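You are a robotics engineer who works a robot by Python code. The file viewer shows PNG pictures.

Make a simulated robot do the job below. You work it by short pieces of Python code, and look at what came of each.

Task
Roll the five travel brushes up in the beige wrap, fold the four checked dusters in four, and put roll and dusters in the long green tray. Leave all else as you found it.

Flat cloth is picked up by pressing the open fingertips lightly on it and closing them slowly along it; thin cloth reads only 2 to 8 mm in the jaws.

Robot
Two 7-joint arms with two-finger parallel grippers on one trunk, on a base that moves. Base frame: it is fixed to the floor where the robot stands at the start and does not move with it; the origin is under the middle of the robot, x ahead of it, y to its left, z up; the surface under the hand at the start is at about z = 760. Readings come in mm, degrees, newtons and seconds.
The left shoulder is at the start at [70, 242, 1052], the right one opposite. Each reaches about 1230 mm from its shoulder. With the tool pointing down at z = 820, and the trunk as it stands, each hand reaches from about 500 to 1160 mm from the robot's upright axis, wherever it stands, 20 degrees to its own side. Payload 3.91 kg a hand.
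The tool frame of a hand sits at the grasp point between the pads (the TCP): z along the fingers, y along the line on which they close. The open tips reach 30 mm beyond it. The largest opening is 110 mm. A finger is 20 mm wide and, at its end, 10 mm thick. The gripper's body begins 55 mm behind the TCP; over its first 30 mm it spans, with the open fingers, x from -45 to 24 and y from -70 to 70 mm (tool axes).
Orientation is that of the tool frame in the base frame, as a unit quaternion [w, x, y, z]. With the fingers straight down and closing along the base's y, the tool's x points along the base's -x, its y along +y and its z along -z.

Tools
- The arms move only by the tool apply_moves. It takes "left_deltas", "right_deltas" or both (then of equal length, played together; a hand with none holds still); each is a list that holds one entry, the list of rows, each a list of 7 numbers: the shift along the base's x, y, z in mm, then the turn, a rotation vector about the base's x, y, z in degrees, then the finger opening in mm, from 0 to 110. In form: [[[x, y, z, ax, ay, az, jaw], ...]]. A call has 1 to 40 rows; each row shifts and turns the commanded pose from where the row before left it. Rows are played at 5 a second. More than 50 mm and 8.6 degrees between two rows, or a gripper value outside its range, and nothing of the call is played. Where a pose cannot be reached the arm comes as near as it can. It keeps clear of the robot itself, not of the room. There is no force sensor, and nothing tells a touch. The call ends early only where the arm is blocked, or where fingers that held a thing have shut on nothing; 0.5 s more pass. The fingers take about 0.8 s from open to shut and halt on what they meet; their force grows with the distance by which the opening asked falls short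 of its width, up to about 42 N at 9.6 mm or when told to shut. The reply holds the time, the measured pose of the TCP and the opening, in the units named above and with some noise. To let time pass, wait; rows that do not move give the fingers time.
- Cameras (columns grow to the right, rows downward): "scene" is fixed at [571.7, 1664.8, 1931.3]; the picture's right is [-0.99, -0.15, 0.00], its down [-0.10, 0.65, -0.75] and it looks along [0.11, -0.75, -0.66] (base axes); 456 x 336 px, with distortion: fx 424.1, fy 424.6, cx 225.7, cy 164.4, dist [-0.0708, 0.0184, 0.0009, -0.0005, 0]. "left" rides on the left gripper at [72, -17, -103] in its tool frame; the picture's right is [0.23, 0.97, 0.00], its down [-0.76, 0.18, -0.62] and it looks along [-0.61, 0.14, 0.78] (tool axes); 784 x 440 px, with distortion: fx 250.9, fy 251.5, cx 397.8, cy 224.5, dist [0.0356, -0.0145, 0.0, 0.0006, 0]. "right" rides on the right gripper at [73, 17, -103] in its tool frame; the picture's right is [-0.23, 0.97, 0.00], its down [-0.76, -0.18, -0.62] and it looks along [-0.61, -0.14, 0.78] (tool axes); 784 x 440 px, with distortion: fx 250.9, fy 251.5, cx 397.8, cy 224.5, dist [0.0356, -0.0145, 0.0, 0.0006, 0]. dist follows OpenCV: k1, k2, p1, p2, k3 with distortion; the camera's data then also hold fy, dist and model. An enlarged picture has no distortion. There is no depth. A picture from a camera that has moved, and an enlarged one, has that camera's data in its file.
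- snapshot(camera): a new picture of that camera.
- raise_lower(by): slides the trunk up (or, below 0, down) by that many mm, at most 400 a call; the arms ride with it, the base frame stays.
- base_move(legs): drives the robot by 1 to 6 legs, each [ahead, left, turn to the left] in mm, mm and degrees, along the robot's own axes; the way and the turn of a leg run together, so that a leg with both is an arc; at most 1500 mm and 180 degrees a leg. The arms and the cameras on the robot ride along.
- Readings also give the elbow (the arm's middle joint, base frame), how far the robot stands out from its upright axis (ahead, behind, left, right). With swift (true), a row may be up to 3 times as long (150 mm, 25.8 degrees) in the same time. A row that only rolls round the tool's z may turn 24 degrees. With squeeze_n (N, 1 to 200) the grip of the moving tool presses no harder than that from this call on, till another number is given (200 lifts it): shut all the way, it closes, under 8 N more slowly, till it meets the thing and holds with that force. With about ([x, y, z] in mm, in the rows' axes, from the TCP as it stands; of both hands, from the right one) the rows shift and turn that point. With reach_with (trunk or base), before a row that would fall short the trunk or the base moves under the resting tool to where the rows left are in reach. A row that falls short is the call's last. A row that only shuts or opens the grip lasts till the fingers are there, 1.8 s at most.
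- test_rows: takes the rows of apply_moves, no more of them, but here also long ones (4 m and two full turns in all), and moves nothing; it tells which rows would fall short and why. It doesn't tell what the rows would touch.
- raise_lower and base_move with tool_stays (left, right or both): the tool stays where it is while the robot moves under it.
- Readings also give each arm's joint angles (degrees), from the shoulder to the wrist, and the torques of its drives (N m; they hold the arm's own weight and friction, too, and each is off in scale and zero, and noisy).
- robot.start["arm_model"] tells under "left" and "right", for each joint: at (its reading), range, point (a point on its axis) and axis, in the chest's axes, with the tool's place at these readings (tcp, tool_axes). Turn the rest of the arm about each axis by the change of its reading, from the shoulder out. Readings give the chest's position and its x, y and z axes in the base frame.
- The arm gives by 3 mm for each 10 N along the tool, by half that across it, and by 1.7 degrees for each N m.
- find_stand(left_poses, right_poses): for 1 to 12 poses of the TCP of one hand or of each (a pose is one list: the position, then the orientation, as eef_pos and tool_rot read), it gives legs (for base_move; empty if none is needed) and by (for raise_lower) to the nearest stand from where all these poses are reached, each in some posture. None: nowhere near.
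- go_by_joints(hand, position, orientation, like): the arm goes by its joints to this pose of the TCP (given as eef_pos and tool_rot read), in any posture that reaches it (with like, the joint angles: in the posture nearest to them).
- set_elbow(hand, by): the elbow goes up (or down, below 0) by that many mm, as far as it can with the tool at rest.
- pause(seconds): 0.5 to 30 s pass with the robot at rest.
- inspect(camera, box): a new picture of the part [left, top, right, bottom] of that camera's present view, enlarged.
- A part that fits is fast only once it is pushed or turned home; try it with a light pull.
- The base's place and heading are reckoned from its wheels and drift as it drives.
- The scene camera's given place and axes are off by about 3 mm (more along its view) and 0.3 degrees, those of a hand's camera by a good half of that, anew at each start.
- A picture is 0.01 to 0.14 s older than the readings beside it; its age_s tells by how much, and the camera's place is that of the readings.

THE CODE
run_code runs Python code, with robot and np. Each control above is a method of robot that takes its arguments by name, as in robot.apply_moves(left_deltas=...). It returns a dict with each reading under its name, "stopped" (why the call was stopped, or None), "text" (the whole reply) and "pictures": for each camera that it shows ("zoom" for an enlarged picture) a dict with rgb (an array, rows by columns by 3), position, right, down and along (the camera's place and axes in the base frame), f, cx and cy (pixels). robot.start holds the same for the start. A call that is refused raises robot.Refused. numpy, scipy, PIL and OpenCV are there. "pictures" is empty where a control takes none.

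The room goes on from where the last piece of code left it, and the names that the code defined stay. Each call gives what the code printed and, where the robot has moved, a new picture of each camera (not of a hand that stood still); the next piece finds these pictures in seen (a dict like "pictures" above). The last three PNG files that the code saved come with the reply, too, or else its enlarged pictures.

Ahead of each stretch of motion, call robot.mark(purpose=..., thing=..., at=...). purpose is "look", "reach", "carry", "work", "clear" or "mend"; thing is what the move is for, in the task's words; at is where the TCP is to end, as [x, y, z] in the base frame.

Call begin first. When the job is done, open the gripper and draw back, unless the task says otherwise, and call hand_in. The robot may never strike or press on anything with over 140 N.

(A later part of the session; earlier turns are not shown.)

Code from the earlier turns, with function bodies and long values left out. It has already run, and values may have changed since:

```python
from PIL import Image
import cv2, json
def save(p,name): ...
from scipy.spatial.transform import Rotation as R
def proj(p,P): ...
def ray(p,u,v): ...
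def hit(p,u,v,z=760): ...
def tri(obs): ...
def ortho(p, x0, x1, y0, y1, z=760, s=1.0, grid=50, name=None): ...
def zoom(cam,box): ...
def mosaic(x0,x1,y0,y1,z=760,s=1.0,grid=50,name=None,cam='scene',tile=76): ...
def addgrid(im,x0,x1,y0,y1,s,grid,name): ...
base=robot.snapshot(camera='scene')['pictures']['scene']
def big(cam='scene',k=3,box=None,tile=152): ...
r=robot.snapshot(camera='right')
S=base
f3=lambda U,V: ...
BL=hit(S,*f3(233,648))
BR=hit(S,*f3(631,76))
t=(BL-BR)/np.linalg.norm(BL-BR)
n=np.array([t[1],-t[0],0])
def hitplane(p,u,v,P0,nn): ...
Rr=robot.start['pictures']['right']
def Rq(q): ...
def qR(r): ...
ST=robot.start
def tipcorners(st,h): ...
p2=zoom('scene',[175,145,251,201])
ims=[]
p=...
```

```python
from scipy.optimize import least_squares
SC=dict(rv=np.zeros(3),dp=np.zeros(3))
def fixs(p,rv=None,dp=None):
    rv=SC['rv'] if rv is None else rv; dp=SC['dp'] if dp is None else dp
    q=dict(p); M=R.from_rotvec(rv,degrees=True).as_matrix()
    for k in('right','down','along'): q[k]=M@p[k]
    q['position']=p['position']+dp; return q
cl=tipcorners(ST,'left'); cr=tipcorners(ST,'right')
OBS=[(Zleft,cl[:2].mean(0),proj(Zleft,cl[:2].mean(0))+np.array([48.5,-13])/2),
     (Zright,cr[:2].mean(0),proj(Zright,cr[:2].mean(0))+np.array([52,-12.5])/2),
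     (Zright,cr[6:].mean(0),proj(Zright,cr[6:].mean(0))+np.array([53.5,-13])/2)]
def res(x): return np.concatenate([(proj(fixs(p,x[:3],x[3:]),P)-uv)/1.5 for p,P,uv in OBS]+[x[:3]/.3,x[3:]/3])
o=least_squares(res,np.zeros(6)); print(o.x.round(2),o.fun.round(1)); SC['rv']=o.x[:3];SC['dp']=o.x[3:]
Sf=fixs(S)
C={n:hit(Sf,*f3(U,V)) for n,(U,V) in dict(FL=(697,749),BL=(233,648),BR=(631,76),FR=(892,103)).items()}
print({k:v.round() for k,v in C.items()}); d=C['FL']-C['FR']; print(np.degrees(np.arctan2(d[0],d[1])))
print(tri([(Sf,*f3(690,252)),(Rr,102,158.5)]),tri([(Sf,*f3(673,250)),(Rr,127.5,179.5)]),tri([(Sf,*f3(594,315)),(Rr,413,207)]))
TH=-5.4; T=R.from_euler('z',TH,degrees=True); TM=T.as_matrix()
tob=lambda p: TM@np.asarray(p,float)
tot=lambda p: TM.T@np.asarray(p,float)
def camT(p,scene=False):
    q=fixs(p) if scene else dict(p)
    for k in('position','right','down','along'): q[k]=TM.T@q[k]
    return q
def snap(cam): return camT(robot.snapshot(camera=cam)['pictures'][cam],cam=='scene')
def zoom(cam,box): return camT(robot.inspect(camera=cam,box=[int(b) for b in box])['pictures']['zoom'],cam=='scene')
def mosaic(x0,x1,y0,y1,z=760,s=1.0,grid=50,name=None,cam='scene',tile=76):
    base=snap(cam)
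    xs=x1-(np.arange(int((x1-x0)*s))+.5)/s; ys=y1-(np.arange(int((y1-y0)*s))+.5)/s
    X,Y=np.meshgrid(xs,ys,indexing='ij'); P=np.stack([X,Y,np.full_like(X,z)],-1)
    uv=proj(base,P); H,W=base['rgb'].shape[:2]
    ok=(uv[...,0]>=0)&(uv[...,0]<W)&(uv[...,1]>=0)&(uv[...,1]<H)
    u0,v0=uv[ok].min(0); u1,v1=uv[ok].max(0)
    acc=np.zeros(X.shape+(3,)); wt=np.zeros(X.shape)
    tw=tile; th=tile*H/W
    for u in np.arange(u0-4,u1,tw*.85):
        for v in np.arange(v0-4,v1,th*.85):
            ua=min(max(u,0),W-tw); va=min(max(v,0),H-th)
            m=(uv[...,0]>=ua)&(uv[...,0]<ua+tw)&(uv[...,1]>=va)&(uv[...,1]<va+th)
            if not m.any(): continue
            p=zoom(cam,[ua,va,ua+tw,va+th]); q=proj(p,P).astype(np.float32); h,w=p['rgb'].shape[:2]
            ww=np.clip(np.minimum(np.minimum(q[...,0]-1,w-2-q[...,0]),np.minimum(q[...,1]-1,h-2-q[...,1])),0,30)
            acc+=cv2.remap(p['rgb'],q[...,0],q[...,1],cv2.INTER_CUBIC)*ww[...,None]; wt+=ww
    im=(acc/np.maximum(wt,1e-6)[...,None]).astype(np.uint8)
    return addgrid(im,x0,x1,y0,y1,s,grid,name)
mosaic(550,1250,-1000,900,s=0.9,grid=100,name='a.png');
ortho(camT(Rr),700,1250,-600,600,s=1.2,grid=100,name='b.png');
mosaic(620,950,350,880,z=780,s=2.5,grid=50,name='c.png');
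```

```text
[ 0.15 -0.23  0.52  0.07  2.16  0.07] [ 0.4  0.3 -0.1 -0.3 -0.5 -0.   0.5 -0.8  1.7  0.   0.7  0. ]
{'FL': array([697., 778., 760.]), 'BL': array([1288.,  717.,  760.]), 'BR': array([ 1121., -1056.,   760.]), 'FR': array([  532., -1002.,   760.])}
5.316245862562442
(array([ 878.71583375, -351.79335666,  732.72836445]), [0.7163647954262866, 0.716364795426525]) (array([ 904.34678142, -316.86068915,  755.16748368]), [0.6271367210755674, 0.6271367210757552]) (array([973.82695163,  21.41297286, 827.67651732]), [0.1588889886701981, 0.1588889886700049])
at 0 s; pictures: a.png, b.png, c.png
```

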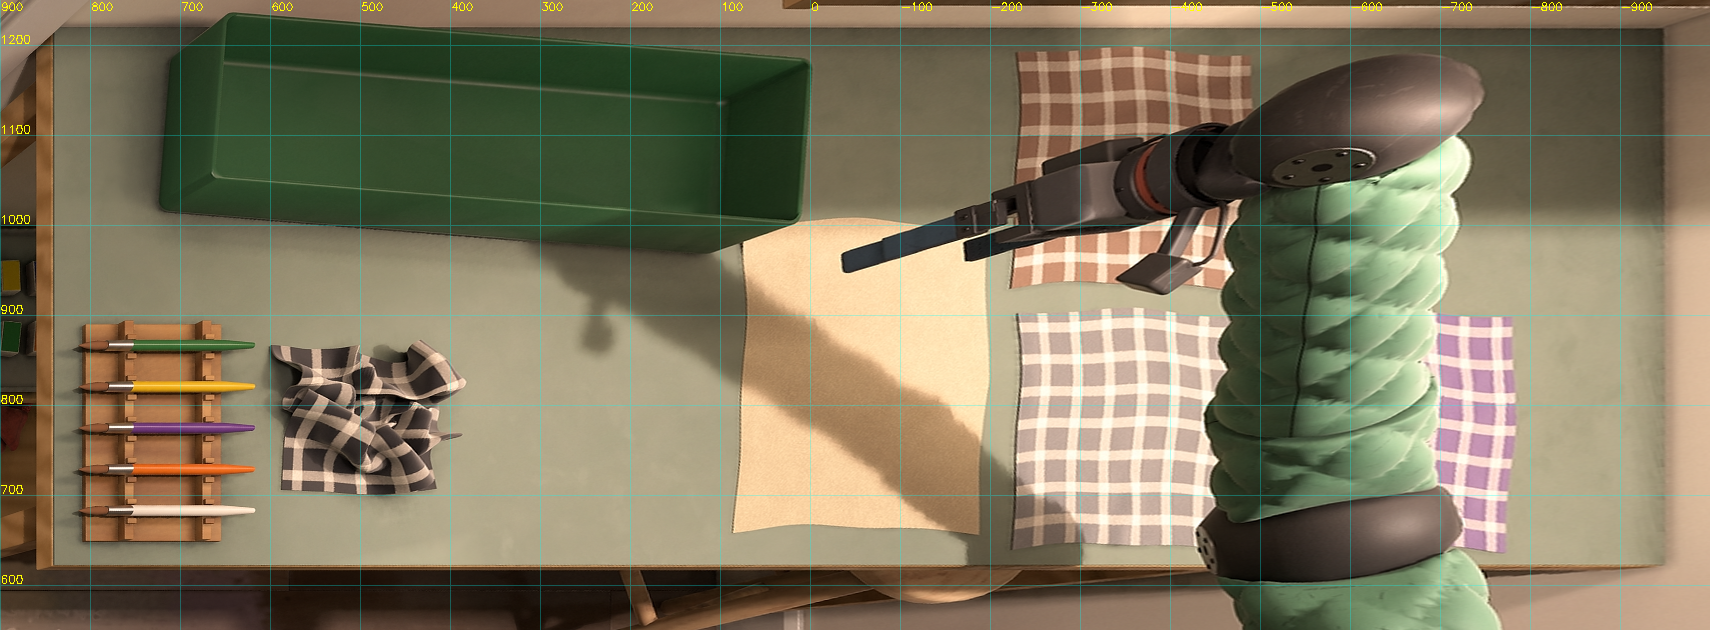

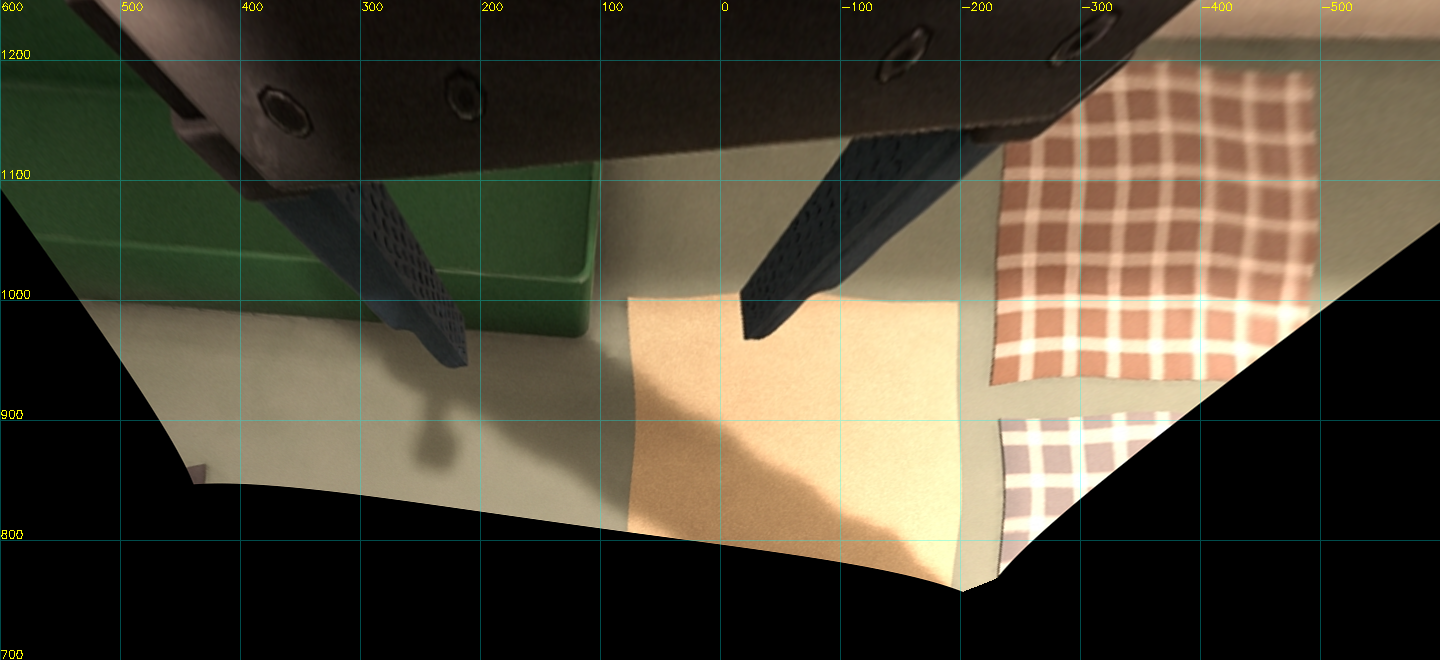

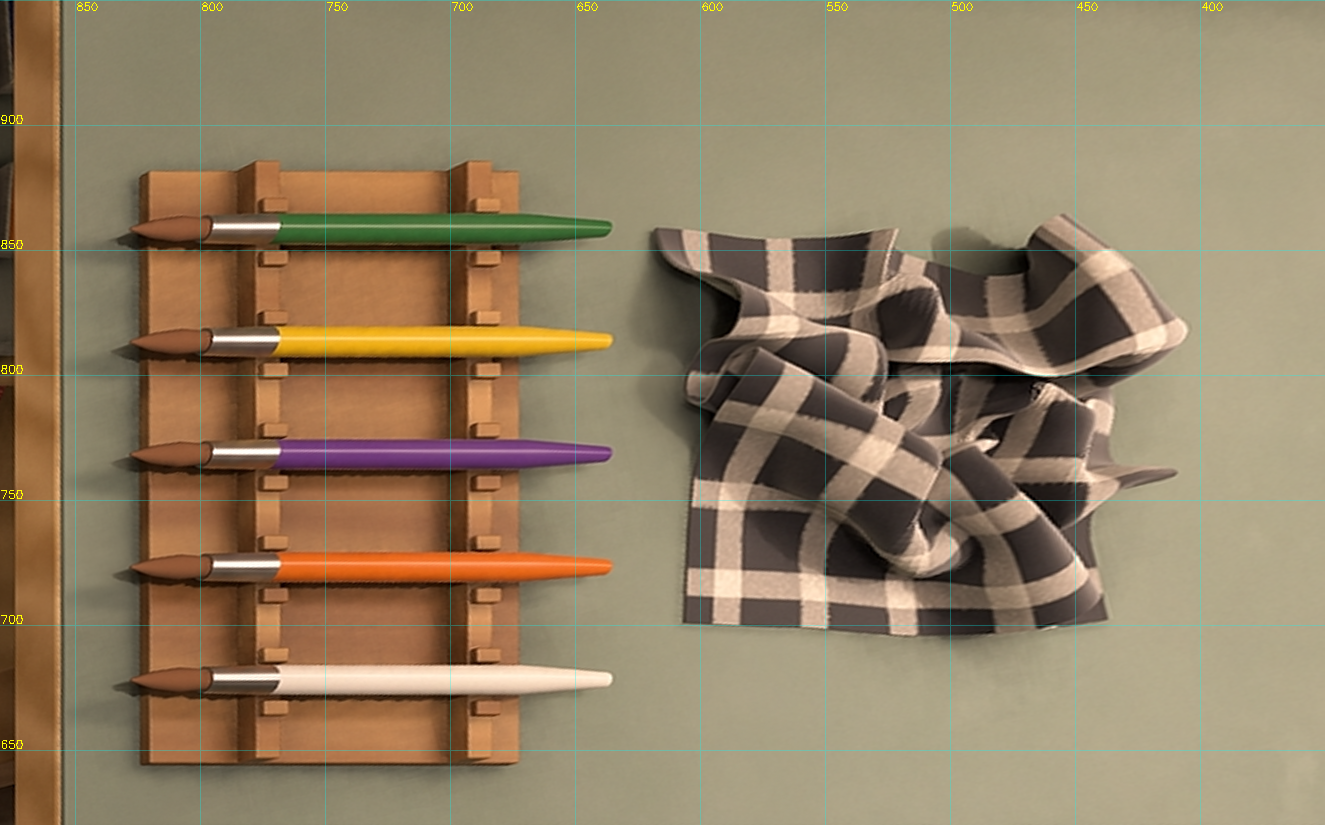

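```python
from scipy.interpolate import PchipInterpolator, CubicHermiteSpline
from scipy.spatial.transform import Slerp
def down(a,tilt=0,side=0):
    # tool x along heading a (table axes); tilt>0: hand body leans to +u; side>0: body leans to +v
    c,s=np.cos(np.radians(a)),np.sin(np.radians(a)); x=np.array([c,s,0]);z=np.array([0,0,-1.]);y=np.cross(z,x)
    return R.from_rotvec([-side,0,0],degrees=True)*R.from_rotvec([0,tilt,0],degrees=True)*R.from_matrix(np.stack([x,y,z],1))
def meas(st,h): return tot(st[h+'_eef_pos']), T.inv()*Rq(st[h+'_tool_rot']), st[h+'_width']
CMD={h:[*meas(ST,h)[:2],110.] for h in('left','right')}
LAST=ST
def K(p=None,r=None,j=None,v=45,n=None,tip=None): return dict(p=p,r=r,j=j,v=v,n=n,tip=tip)
def plan(L=None,Rt=None,start=None):
    start=start or CMD
    H={h:k for h,k in(('left',L),('right',Rt)) if k}
    N=max(len(k) for k in H.values()); ks={}
    for h,k in H.items():
        cur=[np.array(start[h][0],float),start[h][1],start[h][2]]; ks[h]=[cur]
        for i in range(N):
            a=k[i] if i<len(k) else K()
            r=a['r'] if a['r'] is not None else cur[1]
            p=np.array(a['p'],float) if a['p'] is not None else (np.array(a['tip'],float)-r.apply([0,0,30]) if a['tip'] is not None else cur[0])
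            cur=[p,r,a['j'] if a['j'] is not None else cur[2]]; ks[h].append(cur)
    dt=[]
    for i in range(N):
        d=.5
        for h,k in H.items():
            a=k[i] if i<len(k) else K()
            d=max(d,np.linalg.norm(ks[h][i+1][0]-ks[h][i][0])/a['v'],np.degrees((ks[h][i+1][1]*ks[h][i][1].inv()).magnitude())/7.5,a['n'] or 0)
        dt.append(d)
    t=np.r_[0,np.cumsum(dt)]; fn={}
    for h in H:
        P=np.array([k[0] for k in ks[h]]); D=PchipInterpolator(t,P).derivative()(t)
        D[0]=.6*(P[1]-P[0])/dt[0]; D[-1]=.5*(P[-1]-P[-2])/dt[-1]
        fn[h]=(CubicHermiteSpline(t,P,D),Slerp(t,R.concatenate([k[1] for k in ks[h]])),[k[2] for k in ks[h]])
    # time law: stretch only where a row would be too long
    tt=np.linspace(0,t[-1],2001); cost=np.diff(tt).copy()
    for h in H:
        cost=np.maximum(cost,np.linalg.norm(np.diff(fn[h][0](tt),axis=0),axis=1)/49.)
        rr=fn[h][1](np.clip(tt,0,t[-1])); cost=np.maximum(cost,np.degrees((rr[1:]*rr[:-1].inv()).magnitude())/8.4)
    cs=np.r_[0,np.cumsum(cost)]; n=max(1,int(np.ceil(cs[-1]-1e-6))); ts=np.clip(np.interp(np.linspace(0,cs[-1],n+1),cs,tt),0,t[-1])
    return {h:[(fn[h][0](x),fn[h][1](x),float(np.interp(x,t,fn[h][2]))) for x in ts] for h in H}
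def torows(path):
    return [[*map(float,tob(b[0]-a[0])),*map(float,tob((b[1]*a[1].inv()).as_rotvec(degrees=True))),float(np.clip(b[2],0,110))] for a,b in zip(path[:-1],path[1:])]
def report(st,hs=('left','right')):
    for h in hs:
        p,r,w=meas(st,h); print(h,'at',p.round(1),'err',(p-CMD[h][0]).round(1),'rot err',(r*CMD[h][1].inv()).as_rotvec(degrees=True).round(1),'w',w,'elbow',tot(st[h+'_elbow']).round(),'q',np.round(st[h+'_joint angles']).astype(int).tolist())
def play(paths,quiet=False,**kw):
    global LAST
    n=len(next(iter(paths.values())))-1; i=0
    while i<n:
        m=min(40,n-i); st=robot.apply_moves(**{h+'_deltas':[torows(p[i:i+m+1])] for h,p in paths.items()},**kw); LAST=st
        for h,p in paths.items(): CMD[h]=list(p[i+m])
        bad=st['stopped'] or any(np.linalg.norm(meas(st,h)[0]-CMD[h][0])>12 for h in paths)
        if bad:
            print('STOPPED',st['stopped'],st['text']); report(st,paths)
            for h in paths: CMD[h]=[*meas(st,h)[:2],CMD[h][2]]
            raise RuntimeError('stopped')
        i+=m
    if not quiet: print('t',st['time_s'],'rows',n); report(st,paths)
    return st
def go(L=None,Rt=None,quiet=False,**kw): return play(plan(L,Rt),quiet,**kw)
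def test(L=None,Rt=None):
    ps=plan(L,Rt); n=len(next(iter(ps.values())))-1; idx=np.unique(np.linspace(0,n,min(n,40)+1).round().astype(int))
    r=robot.test_rows(**{h+'_deltas':[torows([p[i] for i in idx])] for h,p in ps.items()}); print(n,r['text'])
def mark(purpose,thing,p): robot.mark(purpose=purpose,thing=thing,at=[round(float(x),1) for x in tob(p)])
DL=down(90); DR=down(-90)
print(CMD['left'][0],CMD['right'][0])
test([K((600,700,930),DL,34),K((678.5,730,860)),K((678.5,730,806)),K((700,700,880)),K((760,0,880)),K((760,-57,794)),K((770,0,880)),K((858,700,880)),K((858,730,806))])
test(None,[K((720,-270,900),DR),K((680,-170,790))])
```

```text
[404.5352004  597.82328629 981.1       ] [898.09396089 108.29874151 928.9       ]
58 left hand would fall short: row 22, 23, 24, 25, 26, 27, 28, 29, 30, 31 (row 22: joint 1, 2 at its end (1 is at the shoulder); short by 77.0 mm and 0.0 degrees; another posture of the arm reaches the last pose; with reach_with the robot looks for a place from which the rows are in reach)
15 every row is in reach
at 0 s; pictures: scene
```

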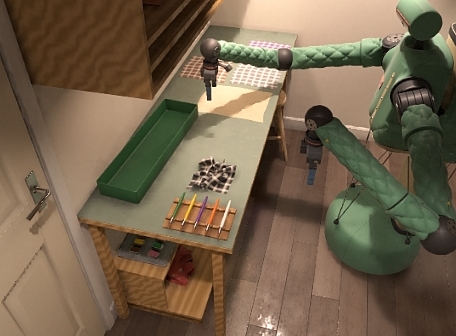

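```python
AM=ST['arm_model']
def fk(h,q,chest=None,axes=None):
    m=AM[h]; Rm=np.eye(3); t=np.zeros(3); pts=[]; axs=[]
    for i in range(7):
        a=np.array(m['axis'][i]);a/=np.linalg.norm(a);p=np.array(m['point'][i])
        pts.append(Rm@p+t); axs.append(Rm@a)
        Ri=R.from_rotvec(a*np.radians(q[i]-m['at'][i])).as_matrix()
        t=Rm@(p-Ri@p)+t; Rm=Rm@Ri
    tcp=Rm@np.array(m['tcp'])+t; Mx=Rm@np.array(m['tool_axes']).T
    c=np.array(LAST['chest position'] if chest is None else chest); A=TM.T@np.array(LAST['chest axes'] if axes is None else axes).T; c=tot(c)
    return A@tcp+c, A@Mx, np.array(pts)@A.T+c, np.array(axs)@A.T
print(fk('left',ST['left_joint angles'])[0],CMD['left'][0])
def ik(h,p,r,q0,chest=None,axes=None,wq=0.02,extra=None):
    rg=np.array(AM[h]['range']); q0=np.clip(q0,rg[:,0]+.1,rg[:,1]-.1)
    def f(q):
        P,M,pts,_=fk(h,q,chest,axes)
        return np.r_[P-p,5*(R.from_matrix(M)*r.inv()).as_rotvec(degrees=True),wq*(q-q0),extra(pts) if extra else []]
    o=least_squares(f,q0,bounds=(rg[:,0],rg[:,1])); return o.x,np.linalg.norm(o.fun[:6])
for dz in (0,150,300):
  ch=np.array(ST['chest position'])+[0,0,dz]
  for p in ([678,730,806],[858,730,806],[770,300,880],[760,-57,794]):
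    out=[]
    for ez in(-350,-200,-80):
        q,e=ik('left',np.array(p),DL,np.array([50,30,40,90,60,-90,0.]),ch,extra=lambda pts:[.05*(pts[3][2]-ch[2]-ez)])
        out.append(f"{q.round().astype(int).tolist()} e{e:.0f} el{fk('left',q,ch)[2][3].round().astype(int).tolist()}")
    print(dz,p,*out,sep='\n    ')
```

```text
[397.05005894 593.07379419 987.96436313] [404.5352004  597.82328629 981.1       ]
0
    [678, 730, 806]
    [34, 54, -10, 89, 57, -115, -90] e0 el[217, 699, 803]
    [37, 60, -20, 89, 65, -109, -86] e0 el[199, 727, 849]
    [58, 72, -55, 89, 80, -94, -82] e0 el[180, 766, 964]
0
    [858, 730, 806]
    [55, 31, -3, 58, 22, -115, -110] e0 el[424, 558, 815]
    [57, 39, -21, 58, 41, -110, -101] e0 el[393, 613, 851]
    [74, 51, -65, 58, 75, -95, -92] e0 el[361, 681, 964]
0
    [770, 300, 880]
    [62, 38, -49, 100, 71, -115, -45] e1 el[420, 596, 868]
    [63, 38, -49, 100, 71, -115, -45] e0 el[420, 597, 870]
    [76, 44, -69, 100, 82, -103, -42] e0 el[415, 637, 966]
0
    [760, -57, 794]
    [59, 8, -57, 92, 57, -115, -28] e0 el[514, 334, 791]
    [66, 11, -67, 92, 66, -107, -24] e0 el[535, 369, 848]
    [80, 15, -85, 92, 81, -93, -19] e0 el[560, 401, 967]
150
    [678, 730, 806]
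    [24, 42, 0, 84, 41, -110, -99] e0 el[209, 630, 853]
    [34, 63, -34, 84, 67, -91, -86] e0 el[178, 733, 998]
    [62, 71, -76, 84, 82, -77, -82] e0 el[192, 762, 1111]
150
    [858, 730, 806]
    [49, 22, 12, 53, 5, -105, -118] e0 el[427, 493, 902]
    [56, 44, -42, 53, 57, -92, -97] e0 el[367, 635, 997]
    [76, 50, -89, 53, 88, -77, -93] e0 el[374, 670, 1110]
150
    [770, 300, 880]
    [44, 31, -37, 98, 52, -115, -55] e0 el[373, 538, 880]
    [59, 42, -61, 98, 68, -100, -46] e0 el[389, 616, 997]
    [77, 45, -87, 98, 80, -86, -42] e0 el[408, 643, 1115]
150
    [760, -57, 794]
    [47, 6, -55, 87, 43, -109, -36] e0 el[454, 316, 850]
    [67, 14, -83, 87, 68, -90, -24] e0 el[529, 387, 997]
    [82, 13, -103, 87, 82, -75, -20] e0 el[564, 384, 1116]
300
    [678, 730, 806]
    [21, 45, -12, 75, 46, -92, -98] e0 el[186, 637, 1001]
    [39, 61, -55, 75, 71, -74, -86] e0 el[200, 725, 1145]
    [71, 64, -104, 75, 90, -58, -84] e0 el[251, 741, 1258]
300
    [858, 730, 806]
    [48, 21, 10, 38, 6, -89, -119] e0 el[422, 489, 1042]
    [59, 40, -64, 38, 72, -74, -101] e0 el[395, 606, 1141]
    [79, 39, -125, 38, 120, -58, -103] e0 el[442, 604, 1243]
300
    [770, 300, 880]
    [39, 32, -43, 92, 48, -101, -58] e0 el[337, 541, 1000]
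    [60, 42, -78, 92, 68, -83, -46] e0 el[389, 615, 1146]
    [80, 41, -106, 92, 81, -68, -42] e0 el[435, 617, 1264]
300
    [760, -57, 794]
    [48, 9, -69, 77, 47, -91, -35] e0 el[449, 335, 998]
    [68, 11, -100, 77, 71, -73, -24] e0 el[536, 360, 1146]
    [83, 5, -123, 77, 90, -56, -21] e0 el[577, 316, 1263]
at 0 s; pictures: none, as the robot has not moved
```

```python
test([K((600,700,930),DL,34),K((678.5,730,860)),K((700,700,880)),K((760,0,880)),K((760,-57,794))])
test([K((678,730,860),DL,34),K((760,400,880)),K((760,-57,880))])
test([K((858,730,860),DL,34),K((858,730,806)),K((858,700,870)),K((780,0,880)),K((760,-57,794))])
```

```text
35 left hand would fall short: row 28, 29, 30, 31, 32, 33, 34, 35 (row 28: joint 1, 2 at its end (1 is at the shoulder); short by 10.0 mm and 0.0 degrees; the last pose is in reach with the trunk moved by 100.0 mm; with reach_with the robot looks for a place from which the rows are in reach)
32 left hand would fall short: row 26, 27, 28, 29, 30, 31, 32 (row 26: joint 1, 2 at its end (1 is at the shoulder); short by 6.0 mm and 0.0 degrees; the last pose is in reach with the trunk moved by 150.0 mm; with reach_with the robot looks for a place from which the rows are in reach)
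35 left hand would fall short: row 27, 28, 29, 30, 31, 32, 33, 34, 35 (row 27: joint 1, 2 at its end (1 is at the shoulder); short by 13.0 mm and 0.0 degrees; the last pose is in reach with the trunk moved by 100.0 mm; with reach_with the robot looks for a place from which the rows are in reach)
at 0 s; pictures: scene
```

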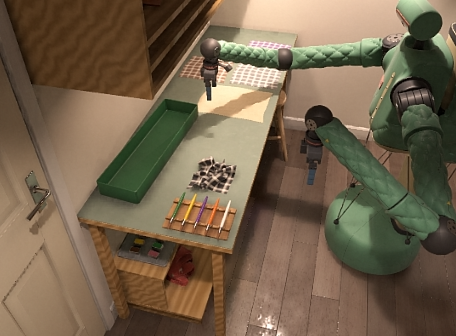

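```python
mark('reach','travel brushes',CMD['left'][0])
st=robot.raise_lower(by=200,tool_stays='both'); LAST=st; print(st['text']); report(st)
test([K((600,700,930),DL,34),K((678.5,730,860)),K((700,700,880)),K((760,0,880)),K((760,-57,794))])
test([K((858,730,860),DL,34),K((858,730,806)),K((858,700,870)),K((780,0,880)),K((760,-57,794))])
```

```text
time_s: 3.7
left_eef_pos: [459.1, 557.6, 980.5]
left_tool_rot: [0.0, 0.0, 1.0, -0.001]
left_width: 110.2
left_joint angles: [-30.0, 67.3, 32.9, 131.5, 75.3, -103.0, 27.8]
left_joint torques: [9.51, 41.74, 18.99, 5.69, -0.16, 0.2, 0.42]
left_elbow: [2.0, 749.0, 1071.0]
right_eef_pos: [904.3, 23.5, 928.4]
right_tool_rot: [-0.001, 0.0, 1.0, -0.001]
right_width: 110.2
right_joint angles: [63.2, 13.1, -59.0, 74.1, 57.1, -103.4, 49.7]
right_joint torques: [57.28, -5.14, 12.98, 10.16, -0.04, -0.41, 0.41]
right_elbow: [554.9, -334.0, 1027.0]
trunk travel left (down, up): [-697.0, 243.0]
robot x, y, heading: [-2.8, -1.3, -0.1]
stands out: [970.0, 270.0, 850.0, 430.0]
chest position: [9.7, 5.0, 1249.7]
chest axes: [[1.0, 0.0, -0.0077], [0.0, 1.0, -0.004], [0.0077, 0.004, 1.0]]
left at [404.6 598.3 980.5] err [ 0.1  0.5 -0.6] rot err [-0.1 -0.   0. ] w 110.2 elbow [ -68.  746. 1071.] q [-30, 67, 33, 132, 75, -103, 28]
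right at [898.1 108.5 928.4] err [-0.   0.2 -0.5] rot err [-0.   0.1  0.1] w 110.2 elbow [ 584. -280. 1027.] q [63, 13, -59, 74, 57, -103, 50]
35 left hand would fall short: row 25, 26, 27, 28, 29, 30, 31, 32, 33, 34, 35 (row 25: joint 1, 2 at its end (1 is at the shoulder); short by 19.0 mm and 0.0 degrees; the last pose is in reach with the trunk moved by 50.0 mm; with reach_with the robot looks for a place from which the rows are in reach)
35 left hand would fall short: row 11, 12, 13, 14, 26, 27, 28, 29, 30, 31, 32, 33, 34, 35 (row 11: joint 1, 2 at its end (1 is at the shoulder); short by 15.0 mm and 3.0 degrees; the last pose is in reach with the trunk moved by 50.0 mm; with reach_with the robot looks for a place from which the rows are in reach)
at 4 s; pictures: scene
```

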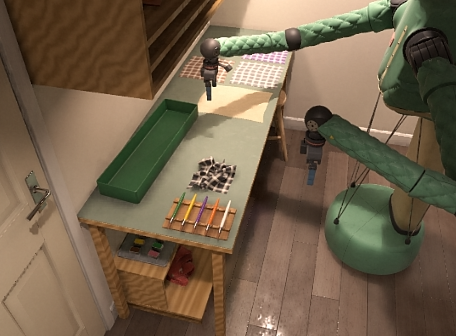

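```python
ch=np.array(LAST['chest position'])
tgt=np.array([678.5,730,885.])
q,e=ik('left',tgt,DL,np.array([30,55,-30,84,58,-90,-90.]),extra=lambda pts:[.05*(pts[3][2]-1000)]); print(q.round(),e,fk('left',q)[2][3])
q0=np.array(LAST['left_joint angles'])
for s in np.linspace(0,1,9):
    P,M,pts,_=fk('left',q0+(q-q0)*s); print(P.round(),M[:,2].round(2),pts[3].round())
QL=q
```

```text
[  29.   57.  -19.   86.   60. -101.  -89.] 0.0012489560050336268 [ 183.96330694  710.08464912 1000.51876635]
[399. 594. 987.] [ 0.01  0.   -1.  ] [ -67.  747. 1070.]
[430. 622. 970.] [ 0.02 -0.02 -1.  ] [ -47.  743. 1049.]
[463. 645. 952.] [ 0.03 -0.03 -1.  ] [ -22.  739. 1030.]
[496. 666. 935.] [ 0.03 -0.05 -1.  ] [   6.  734. 1013.]
[531. 683. 918.] [ 0.03 -0.05 -1.  ] [  37.  730. 1001.]
[567. 697. 904.] [ 0.03 -0.05 -1.  ] [ 72. 725. 993.]
[604. 709. 893.] [ 0.02 -0.04 -1.  ] [108. 721. 990.]
[641. 720. 886.] [ 0.01 -0.03 -1.  ] [146. 715. 993.]
[679. 730. 885.] [ 0.  0. -1.] [ 184.  710. 1001.]
at 4 s; pictures: none, as the robot has not moved
```

```python
def gojoints(h,p,r,like):
    global LAST
    st=robot.go_by_joints(hand=h,position=[float(x) for x in tob(p)],orientation=qR(T*r),like=[float(x) for x in like]); LAST=st
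    CMD[h]=[np.array(p,float),r,CMD[h][2]]; print(st['time_s'],st['stopped']); report(st,[h])
mark('reach','white travel brush',tgt)
gojoints('left',tgt,DL,QL)
test([K((678.5,730,806),j=34),K((700,700,880)),K((760,0,880)),K((760,-57,794))])
test([K((858,730,860),DL,34),K((858,730,806)),K((858,700,870)),K((780,0,880)),K((760,-57,794))])
PL1=snap('left')
a=ortho(PL1,620,950,450,880,z=780,s=2.5,grid=50,name='a.png')
Image.fromarray(PL1['rgb']).resize((1568,880),Image.BICUBIC).save('b.png')
```

```text
8.7 None
left at [678.2 730.  885.4] err [-0.3 -0.   0.4] rot err [ 0.1  0.3 -0. ] w 110.2 elbow [ 175.  715. 1005.] q [28, 58, -18, 88, 61, -101, -88]
23 left hand would fall short: row 18, 19, 20, 21, 22, 23 (row 18: the arm would meet the other arm; short by 38.0 mm and 0.0 degrees; the last pose is in reach with the trunk moved by 50.0 mm; with reach_with the robot looks for a place from which the rows are in reach)
27 left hand would fall short: row 20, 21, 22, 23, 24, 25, 26, 27 (row 20: the arm would meet the other arm; short by 4.0 mm and 0.0 degrees; the last pose is in reach with the trunk moved by 50.0 mm; with reach_with the robot looks for a place from which the rows are in reach)
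at 9 s; pictures: scene, left, a.png, b.png
```

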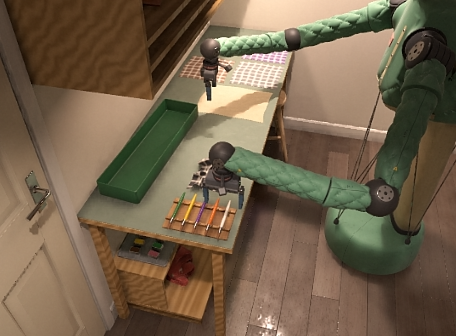

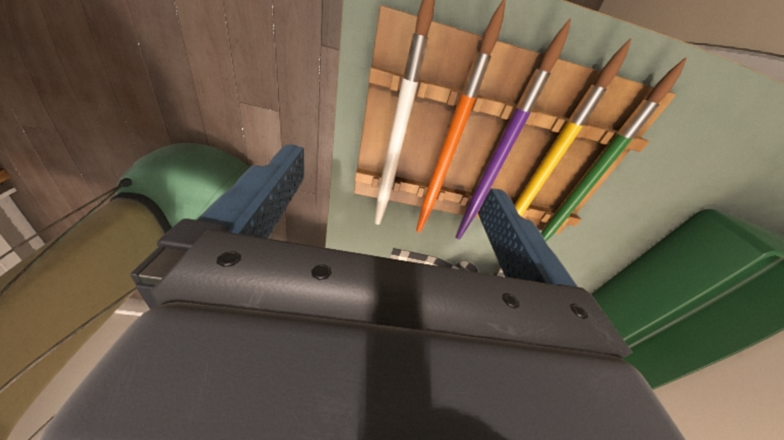

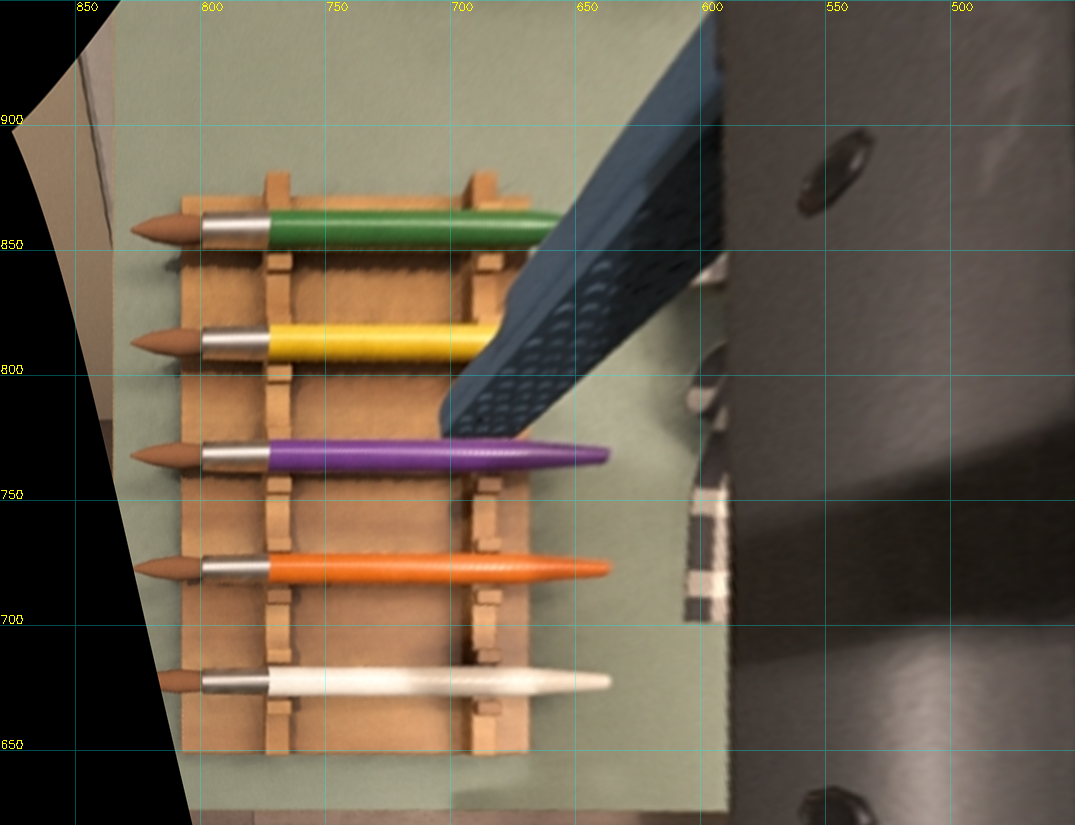

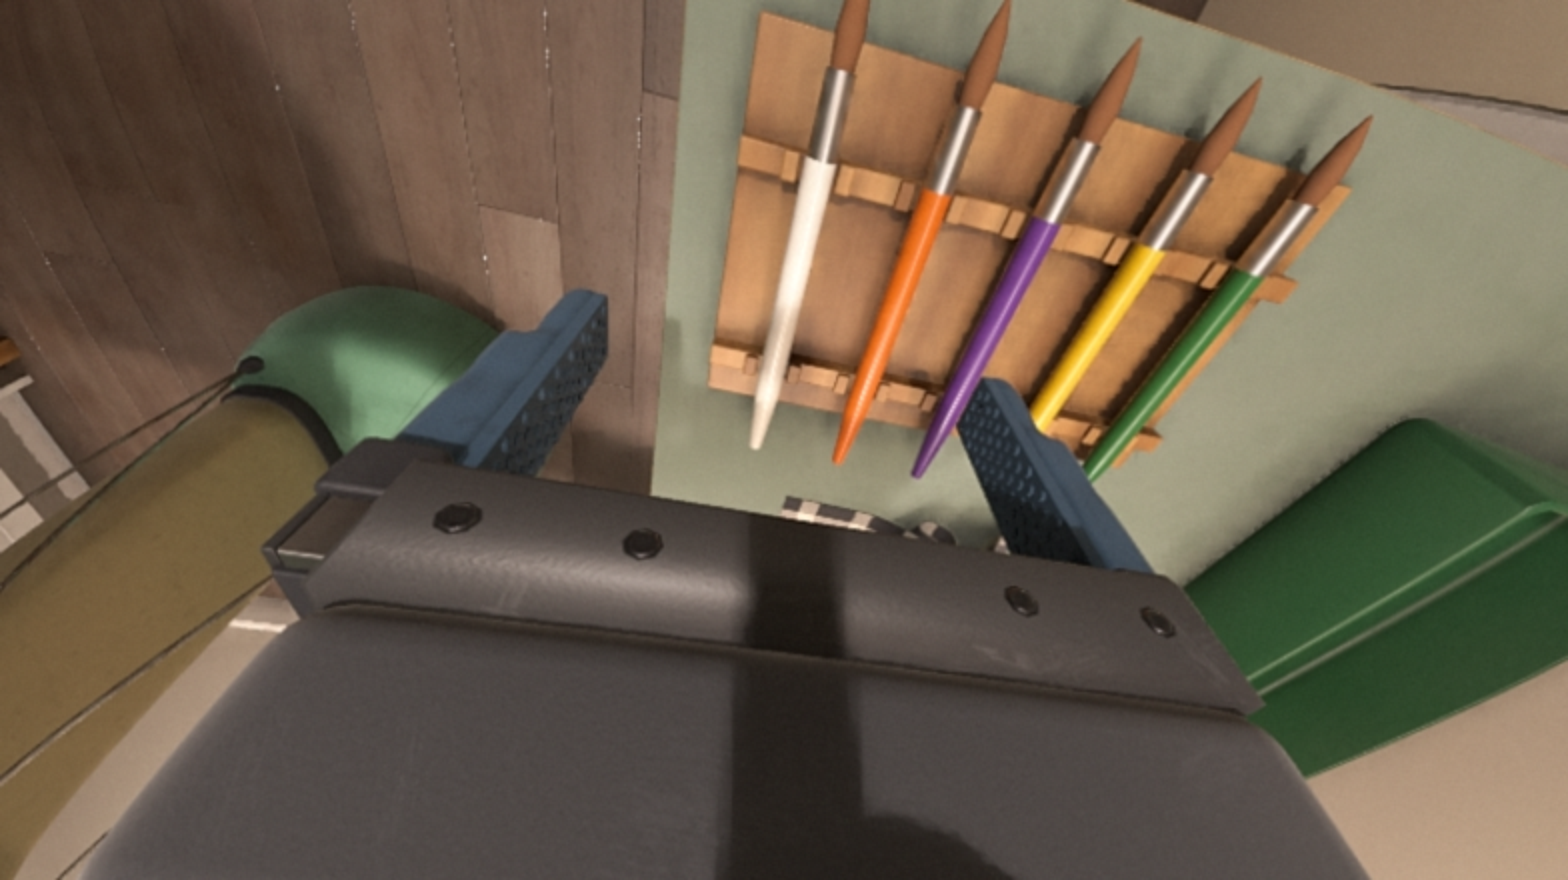

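```python
BU=[678,723,768,813.3,858.3]; BV=732
mark('reach','white travel brush',(BU[0],BV,806))
go([K((BU[0],BV,846),j=32,n=4),K((BU[0],BV,806),n=3)])
go([K(j=6,n=1)])
L=[K((BU[0]+2,BV-10,850),n=2),K((700,600,885)),K((750,60,865)),K((756,-55,815),v=35)]
Rt=[K((880,90,930)),K((830,0,925),down(-150)),K((690,-290,890),DR),K((680,-300,885))]
test(L,Rt)
```

```text
t 10.5 rows 7
left at [677.4 732.2 806.1] err [-0.6  0.2  0.1] rot err [-0.   0.2 -0. ] w 31.6 elbow [169. 702. 981.] q [25, 56, -20, 84, 58, -95, -89]
t 11.0 rows 1
left at [677.9 731.8 805.9] err [-0.1 -0.2 -0.1] rot err [-0.1  0.2 -0. ] w 10.5 elbow [170. 702. 981.] q [25, 56, -20, 84, 58, -95, -89]
21 every row is in reach
at 11 s; pictures: scene, left
```

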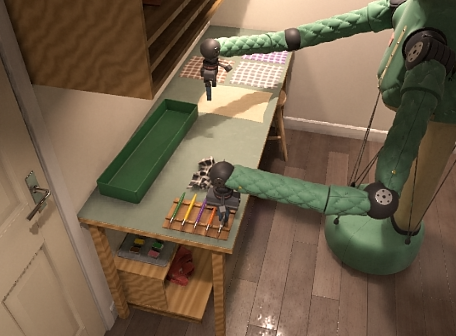

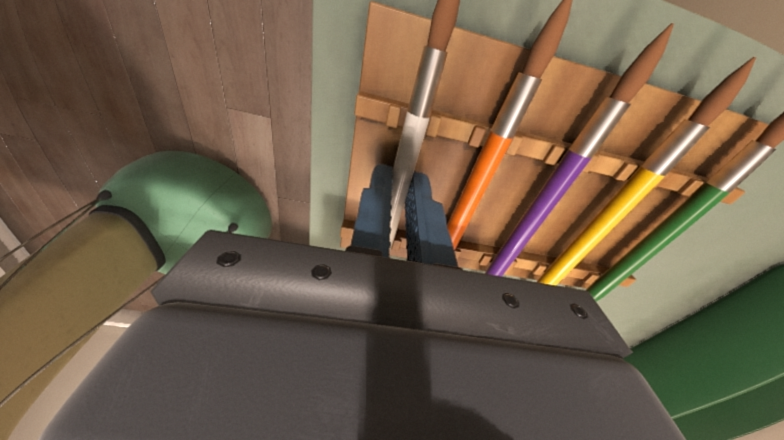

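```python
PL2=snap('left'); PR0=snap('right')
mark('carry','white travel brush',(756,-55,815))
go(L,Rt)
PL3=snap('left'); PR1=snap('right')
a=ortho(PL3,600,1050,-350,150,z=761,s=1.6,grid=50)
b=ortho(PR1,600,1050,-450,50,z=761,s=1.6,grid=50)
Image.fromarray(np.hstack([a,b])).save('a.png')
mosaic(600,1250,-850,150,z=761,s=1.5,grid=50,name='b.png');
```

```text
t 16.2 rows 21
left at [756.4 -55.1 815.1] err [ 0.4 -0.1  0.1] rot err [-0.1  0.2 -0. ] w 10.5 elbow [481. 366. 947.] q [54, 12, -68, 88, 54, -100, -29]
right at [ 678.8 -302.3  886.7] err [-1.2 -2.3  1.7] rot err [ 0.3  0.2 -0.1] w 110.2 elbow [ 351. -686. 1098.] q [51, 64, -63, 118, 72, -89, -35]
at 16 s; pictures: scene, right, left, a.png, b.png
```

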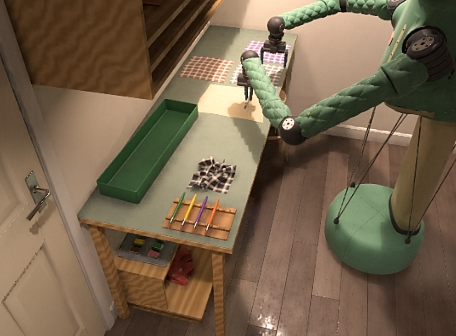

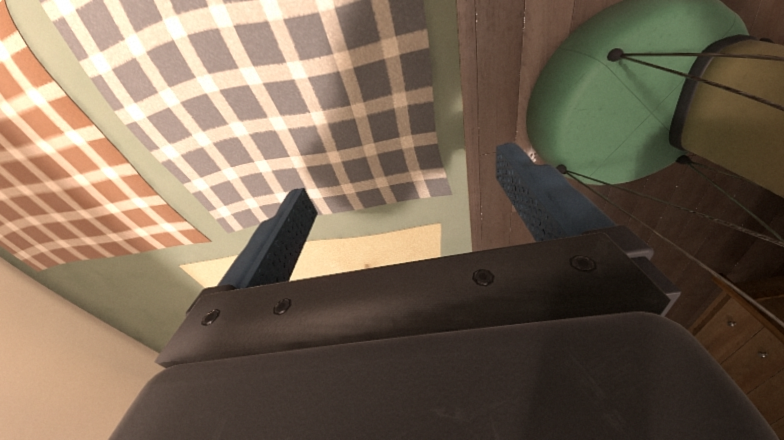

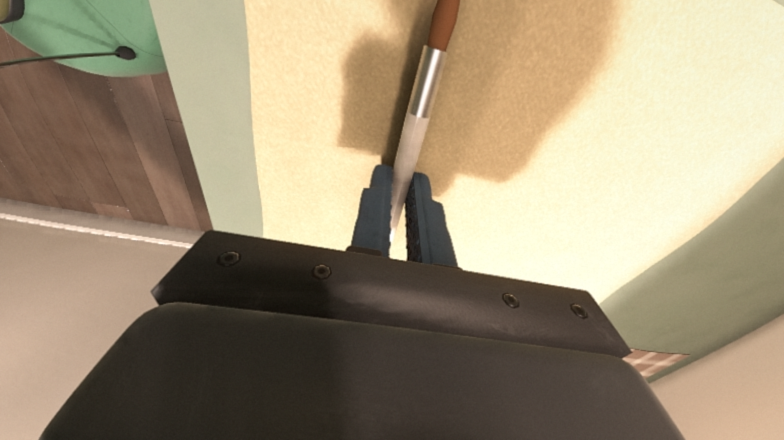

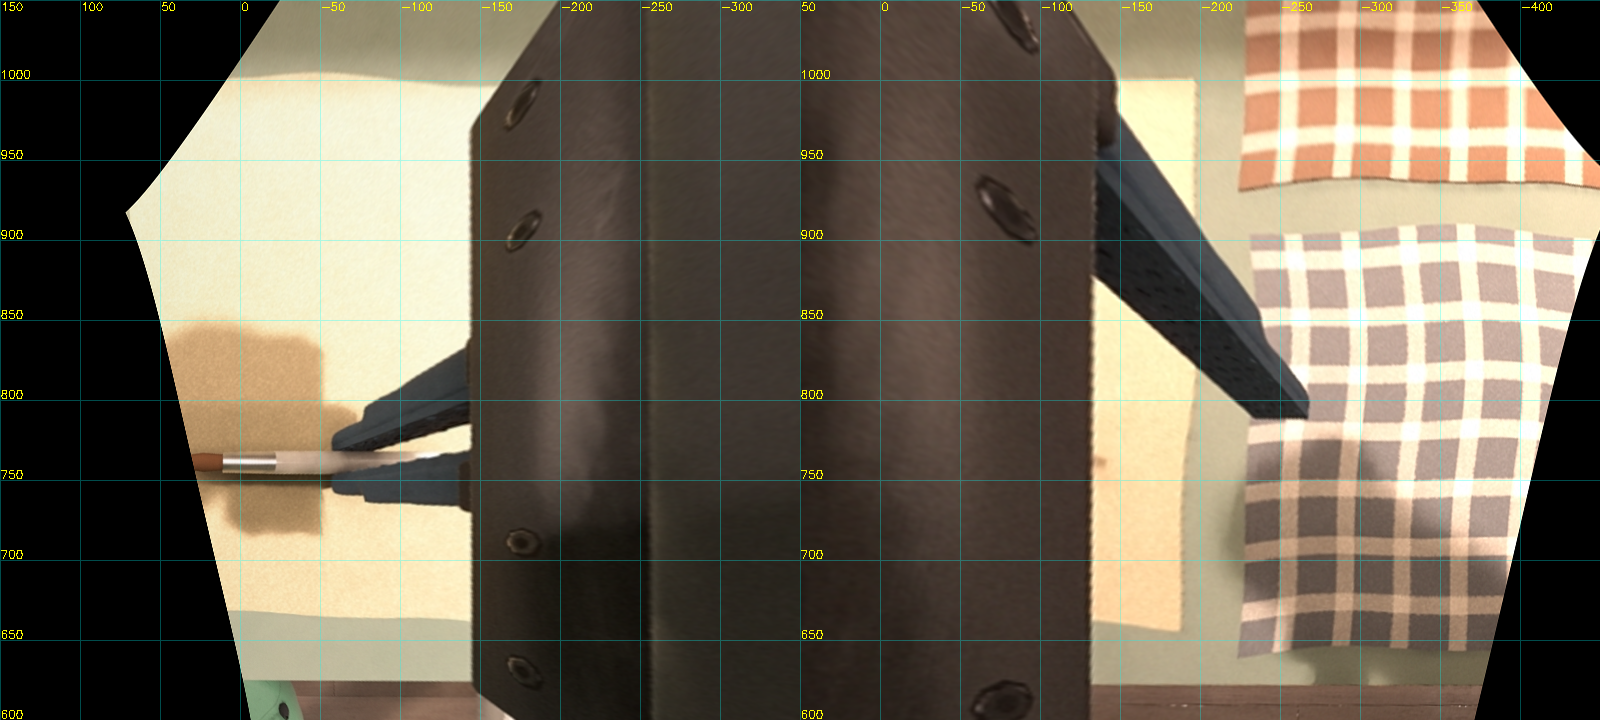

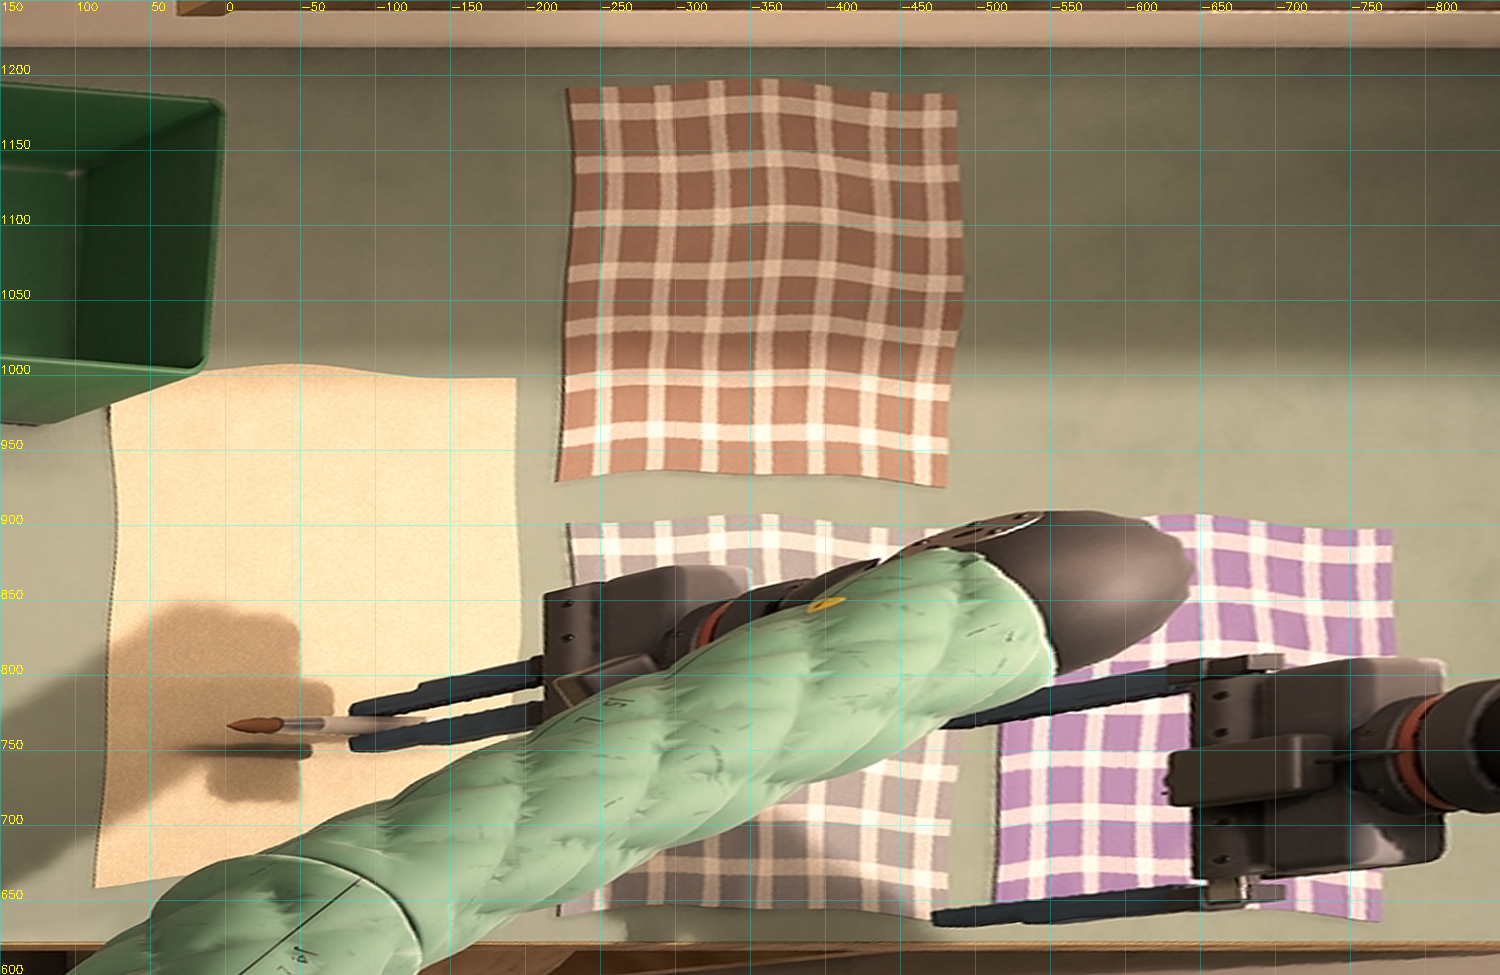

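```python
mark('carry','white travel brush',(756,-55,793))
print(LAST['left_joint torques'])
st=go([K((756,-55,793),n=3)]); print(st['left_joint torques'])
p=zoom('left',[300,40,540,240]); save(p,'a.png')
p=zoom('scene',[222,85,272,122]); save(p,'b.png')
```

```text
[48.79, -3.21, 18.94, 9.79, -0.28, 0.31, 0.34]
t 17.1 rows 3
left at [756.4 -54.7 792.8] err [ 0.4  0.3 -0.2] rot err [-0.1  0.2 -0. ] w 10.5 elbow [475. 365. 940.] q [53, 12, -69, 87, 53, -98, -30]
[49.28, -2.47, 17.39, 10.54, -0.23, 0.21, 0.38]
at 17 s; pictures: scene, left, a.png, b.png
```

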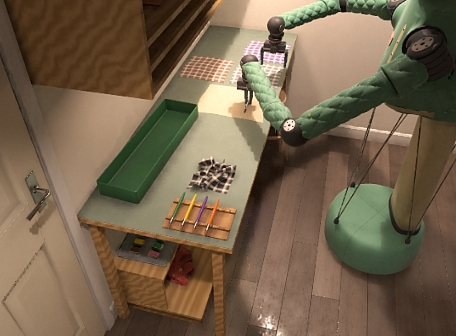

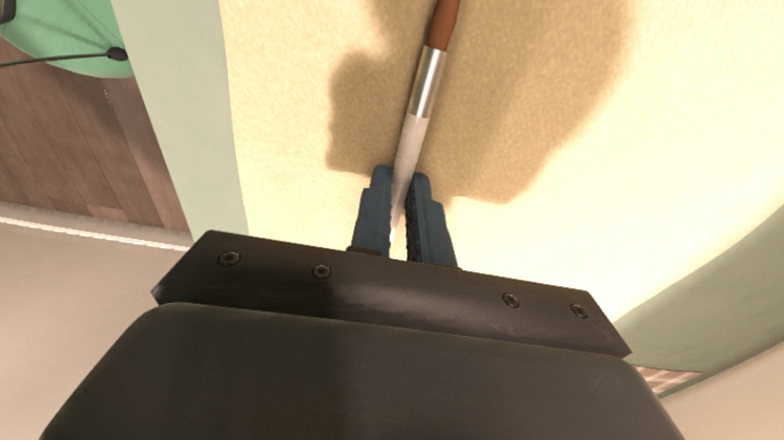

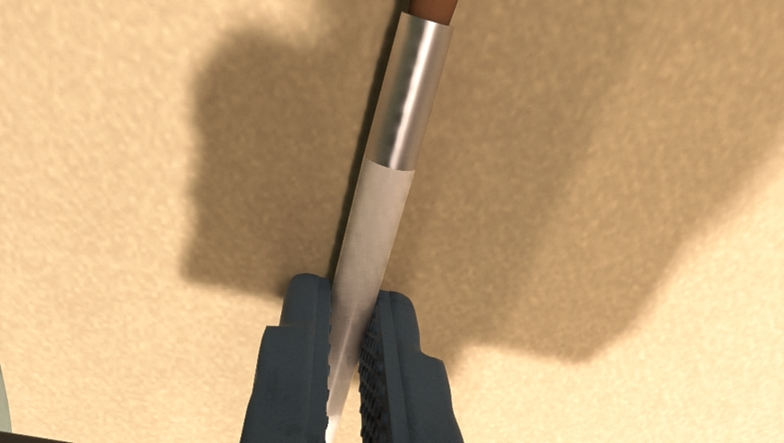

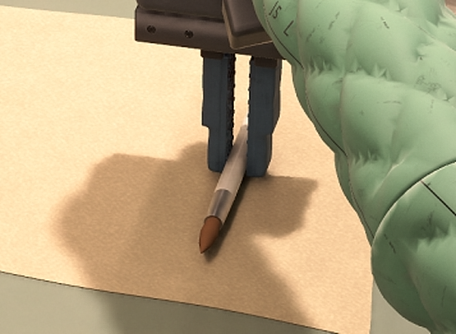

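```python
mark('clear','white travel brush',(760,-30,850))
go([K(j=22,n=2)])
p=zoom('left',[300,40,540,240]); save(p,'a.png')
mark('reach','orange travel brush',(BU[1],BV,806))
go([K((756,-50,830),n=2),K((750,100,870),j=32),K((728,600,880)),K((BU[1],BV-3,845)),K((BU[1],BV,806),n=2)])
go([K(j=6,n=1)])
mosaic(620,900,-220,120,z=767,s=3,grid=50,name='b.png');
```

```text
t 17.9 rows 2
left at [755.8 -54.8 793.3] err [-0.2  0.2  0.3] rot err [ 0.2  0.  -0. ] w 21.8 elbow [475. 365. 940.] q [53, 12, -69, 87, 53, -98, -30]
t 23.4 rows 22
left at [723.6 731.9 805.5] err [ 0.6 -0.1 -0.5] rot err [-0.   0.2 -0. ] w 31.6 elbow [ 220.  729. 1072.] q [46, 62, -52, 77, 72, -83, -86]
t 24.2 rows 1
left at [723.7 732.3 806.3] err [0.7 0.3 0.3] rot err [-0.1  0.1 -0. ] w 10.5 elbow [ 220.  729. 1072.] q [46, 62, -52, 77, 72, -83, -86]
at 24 s; pictures: scene, left, a.png, b.png
```

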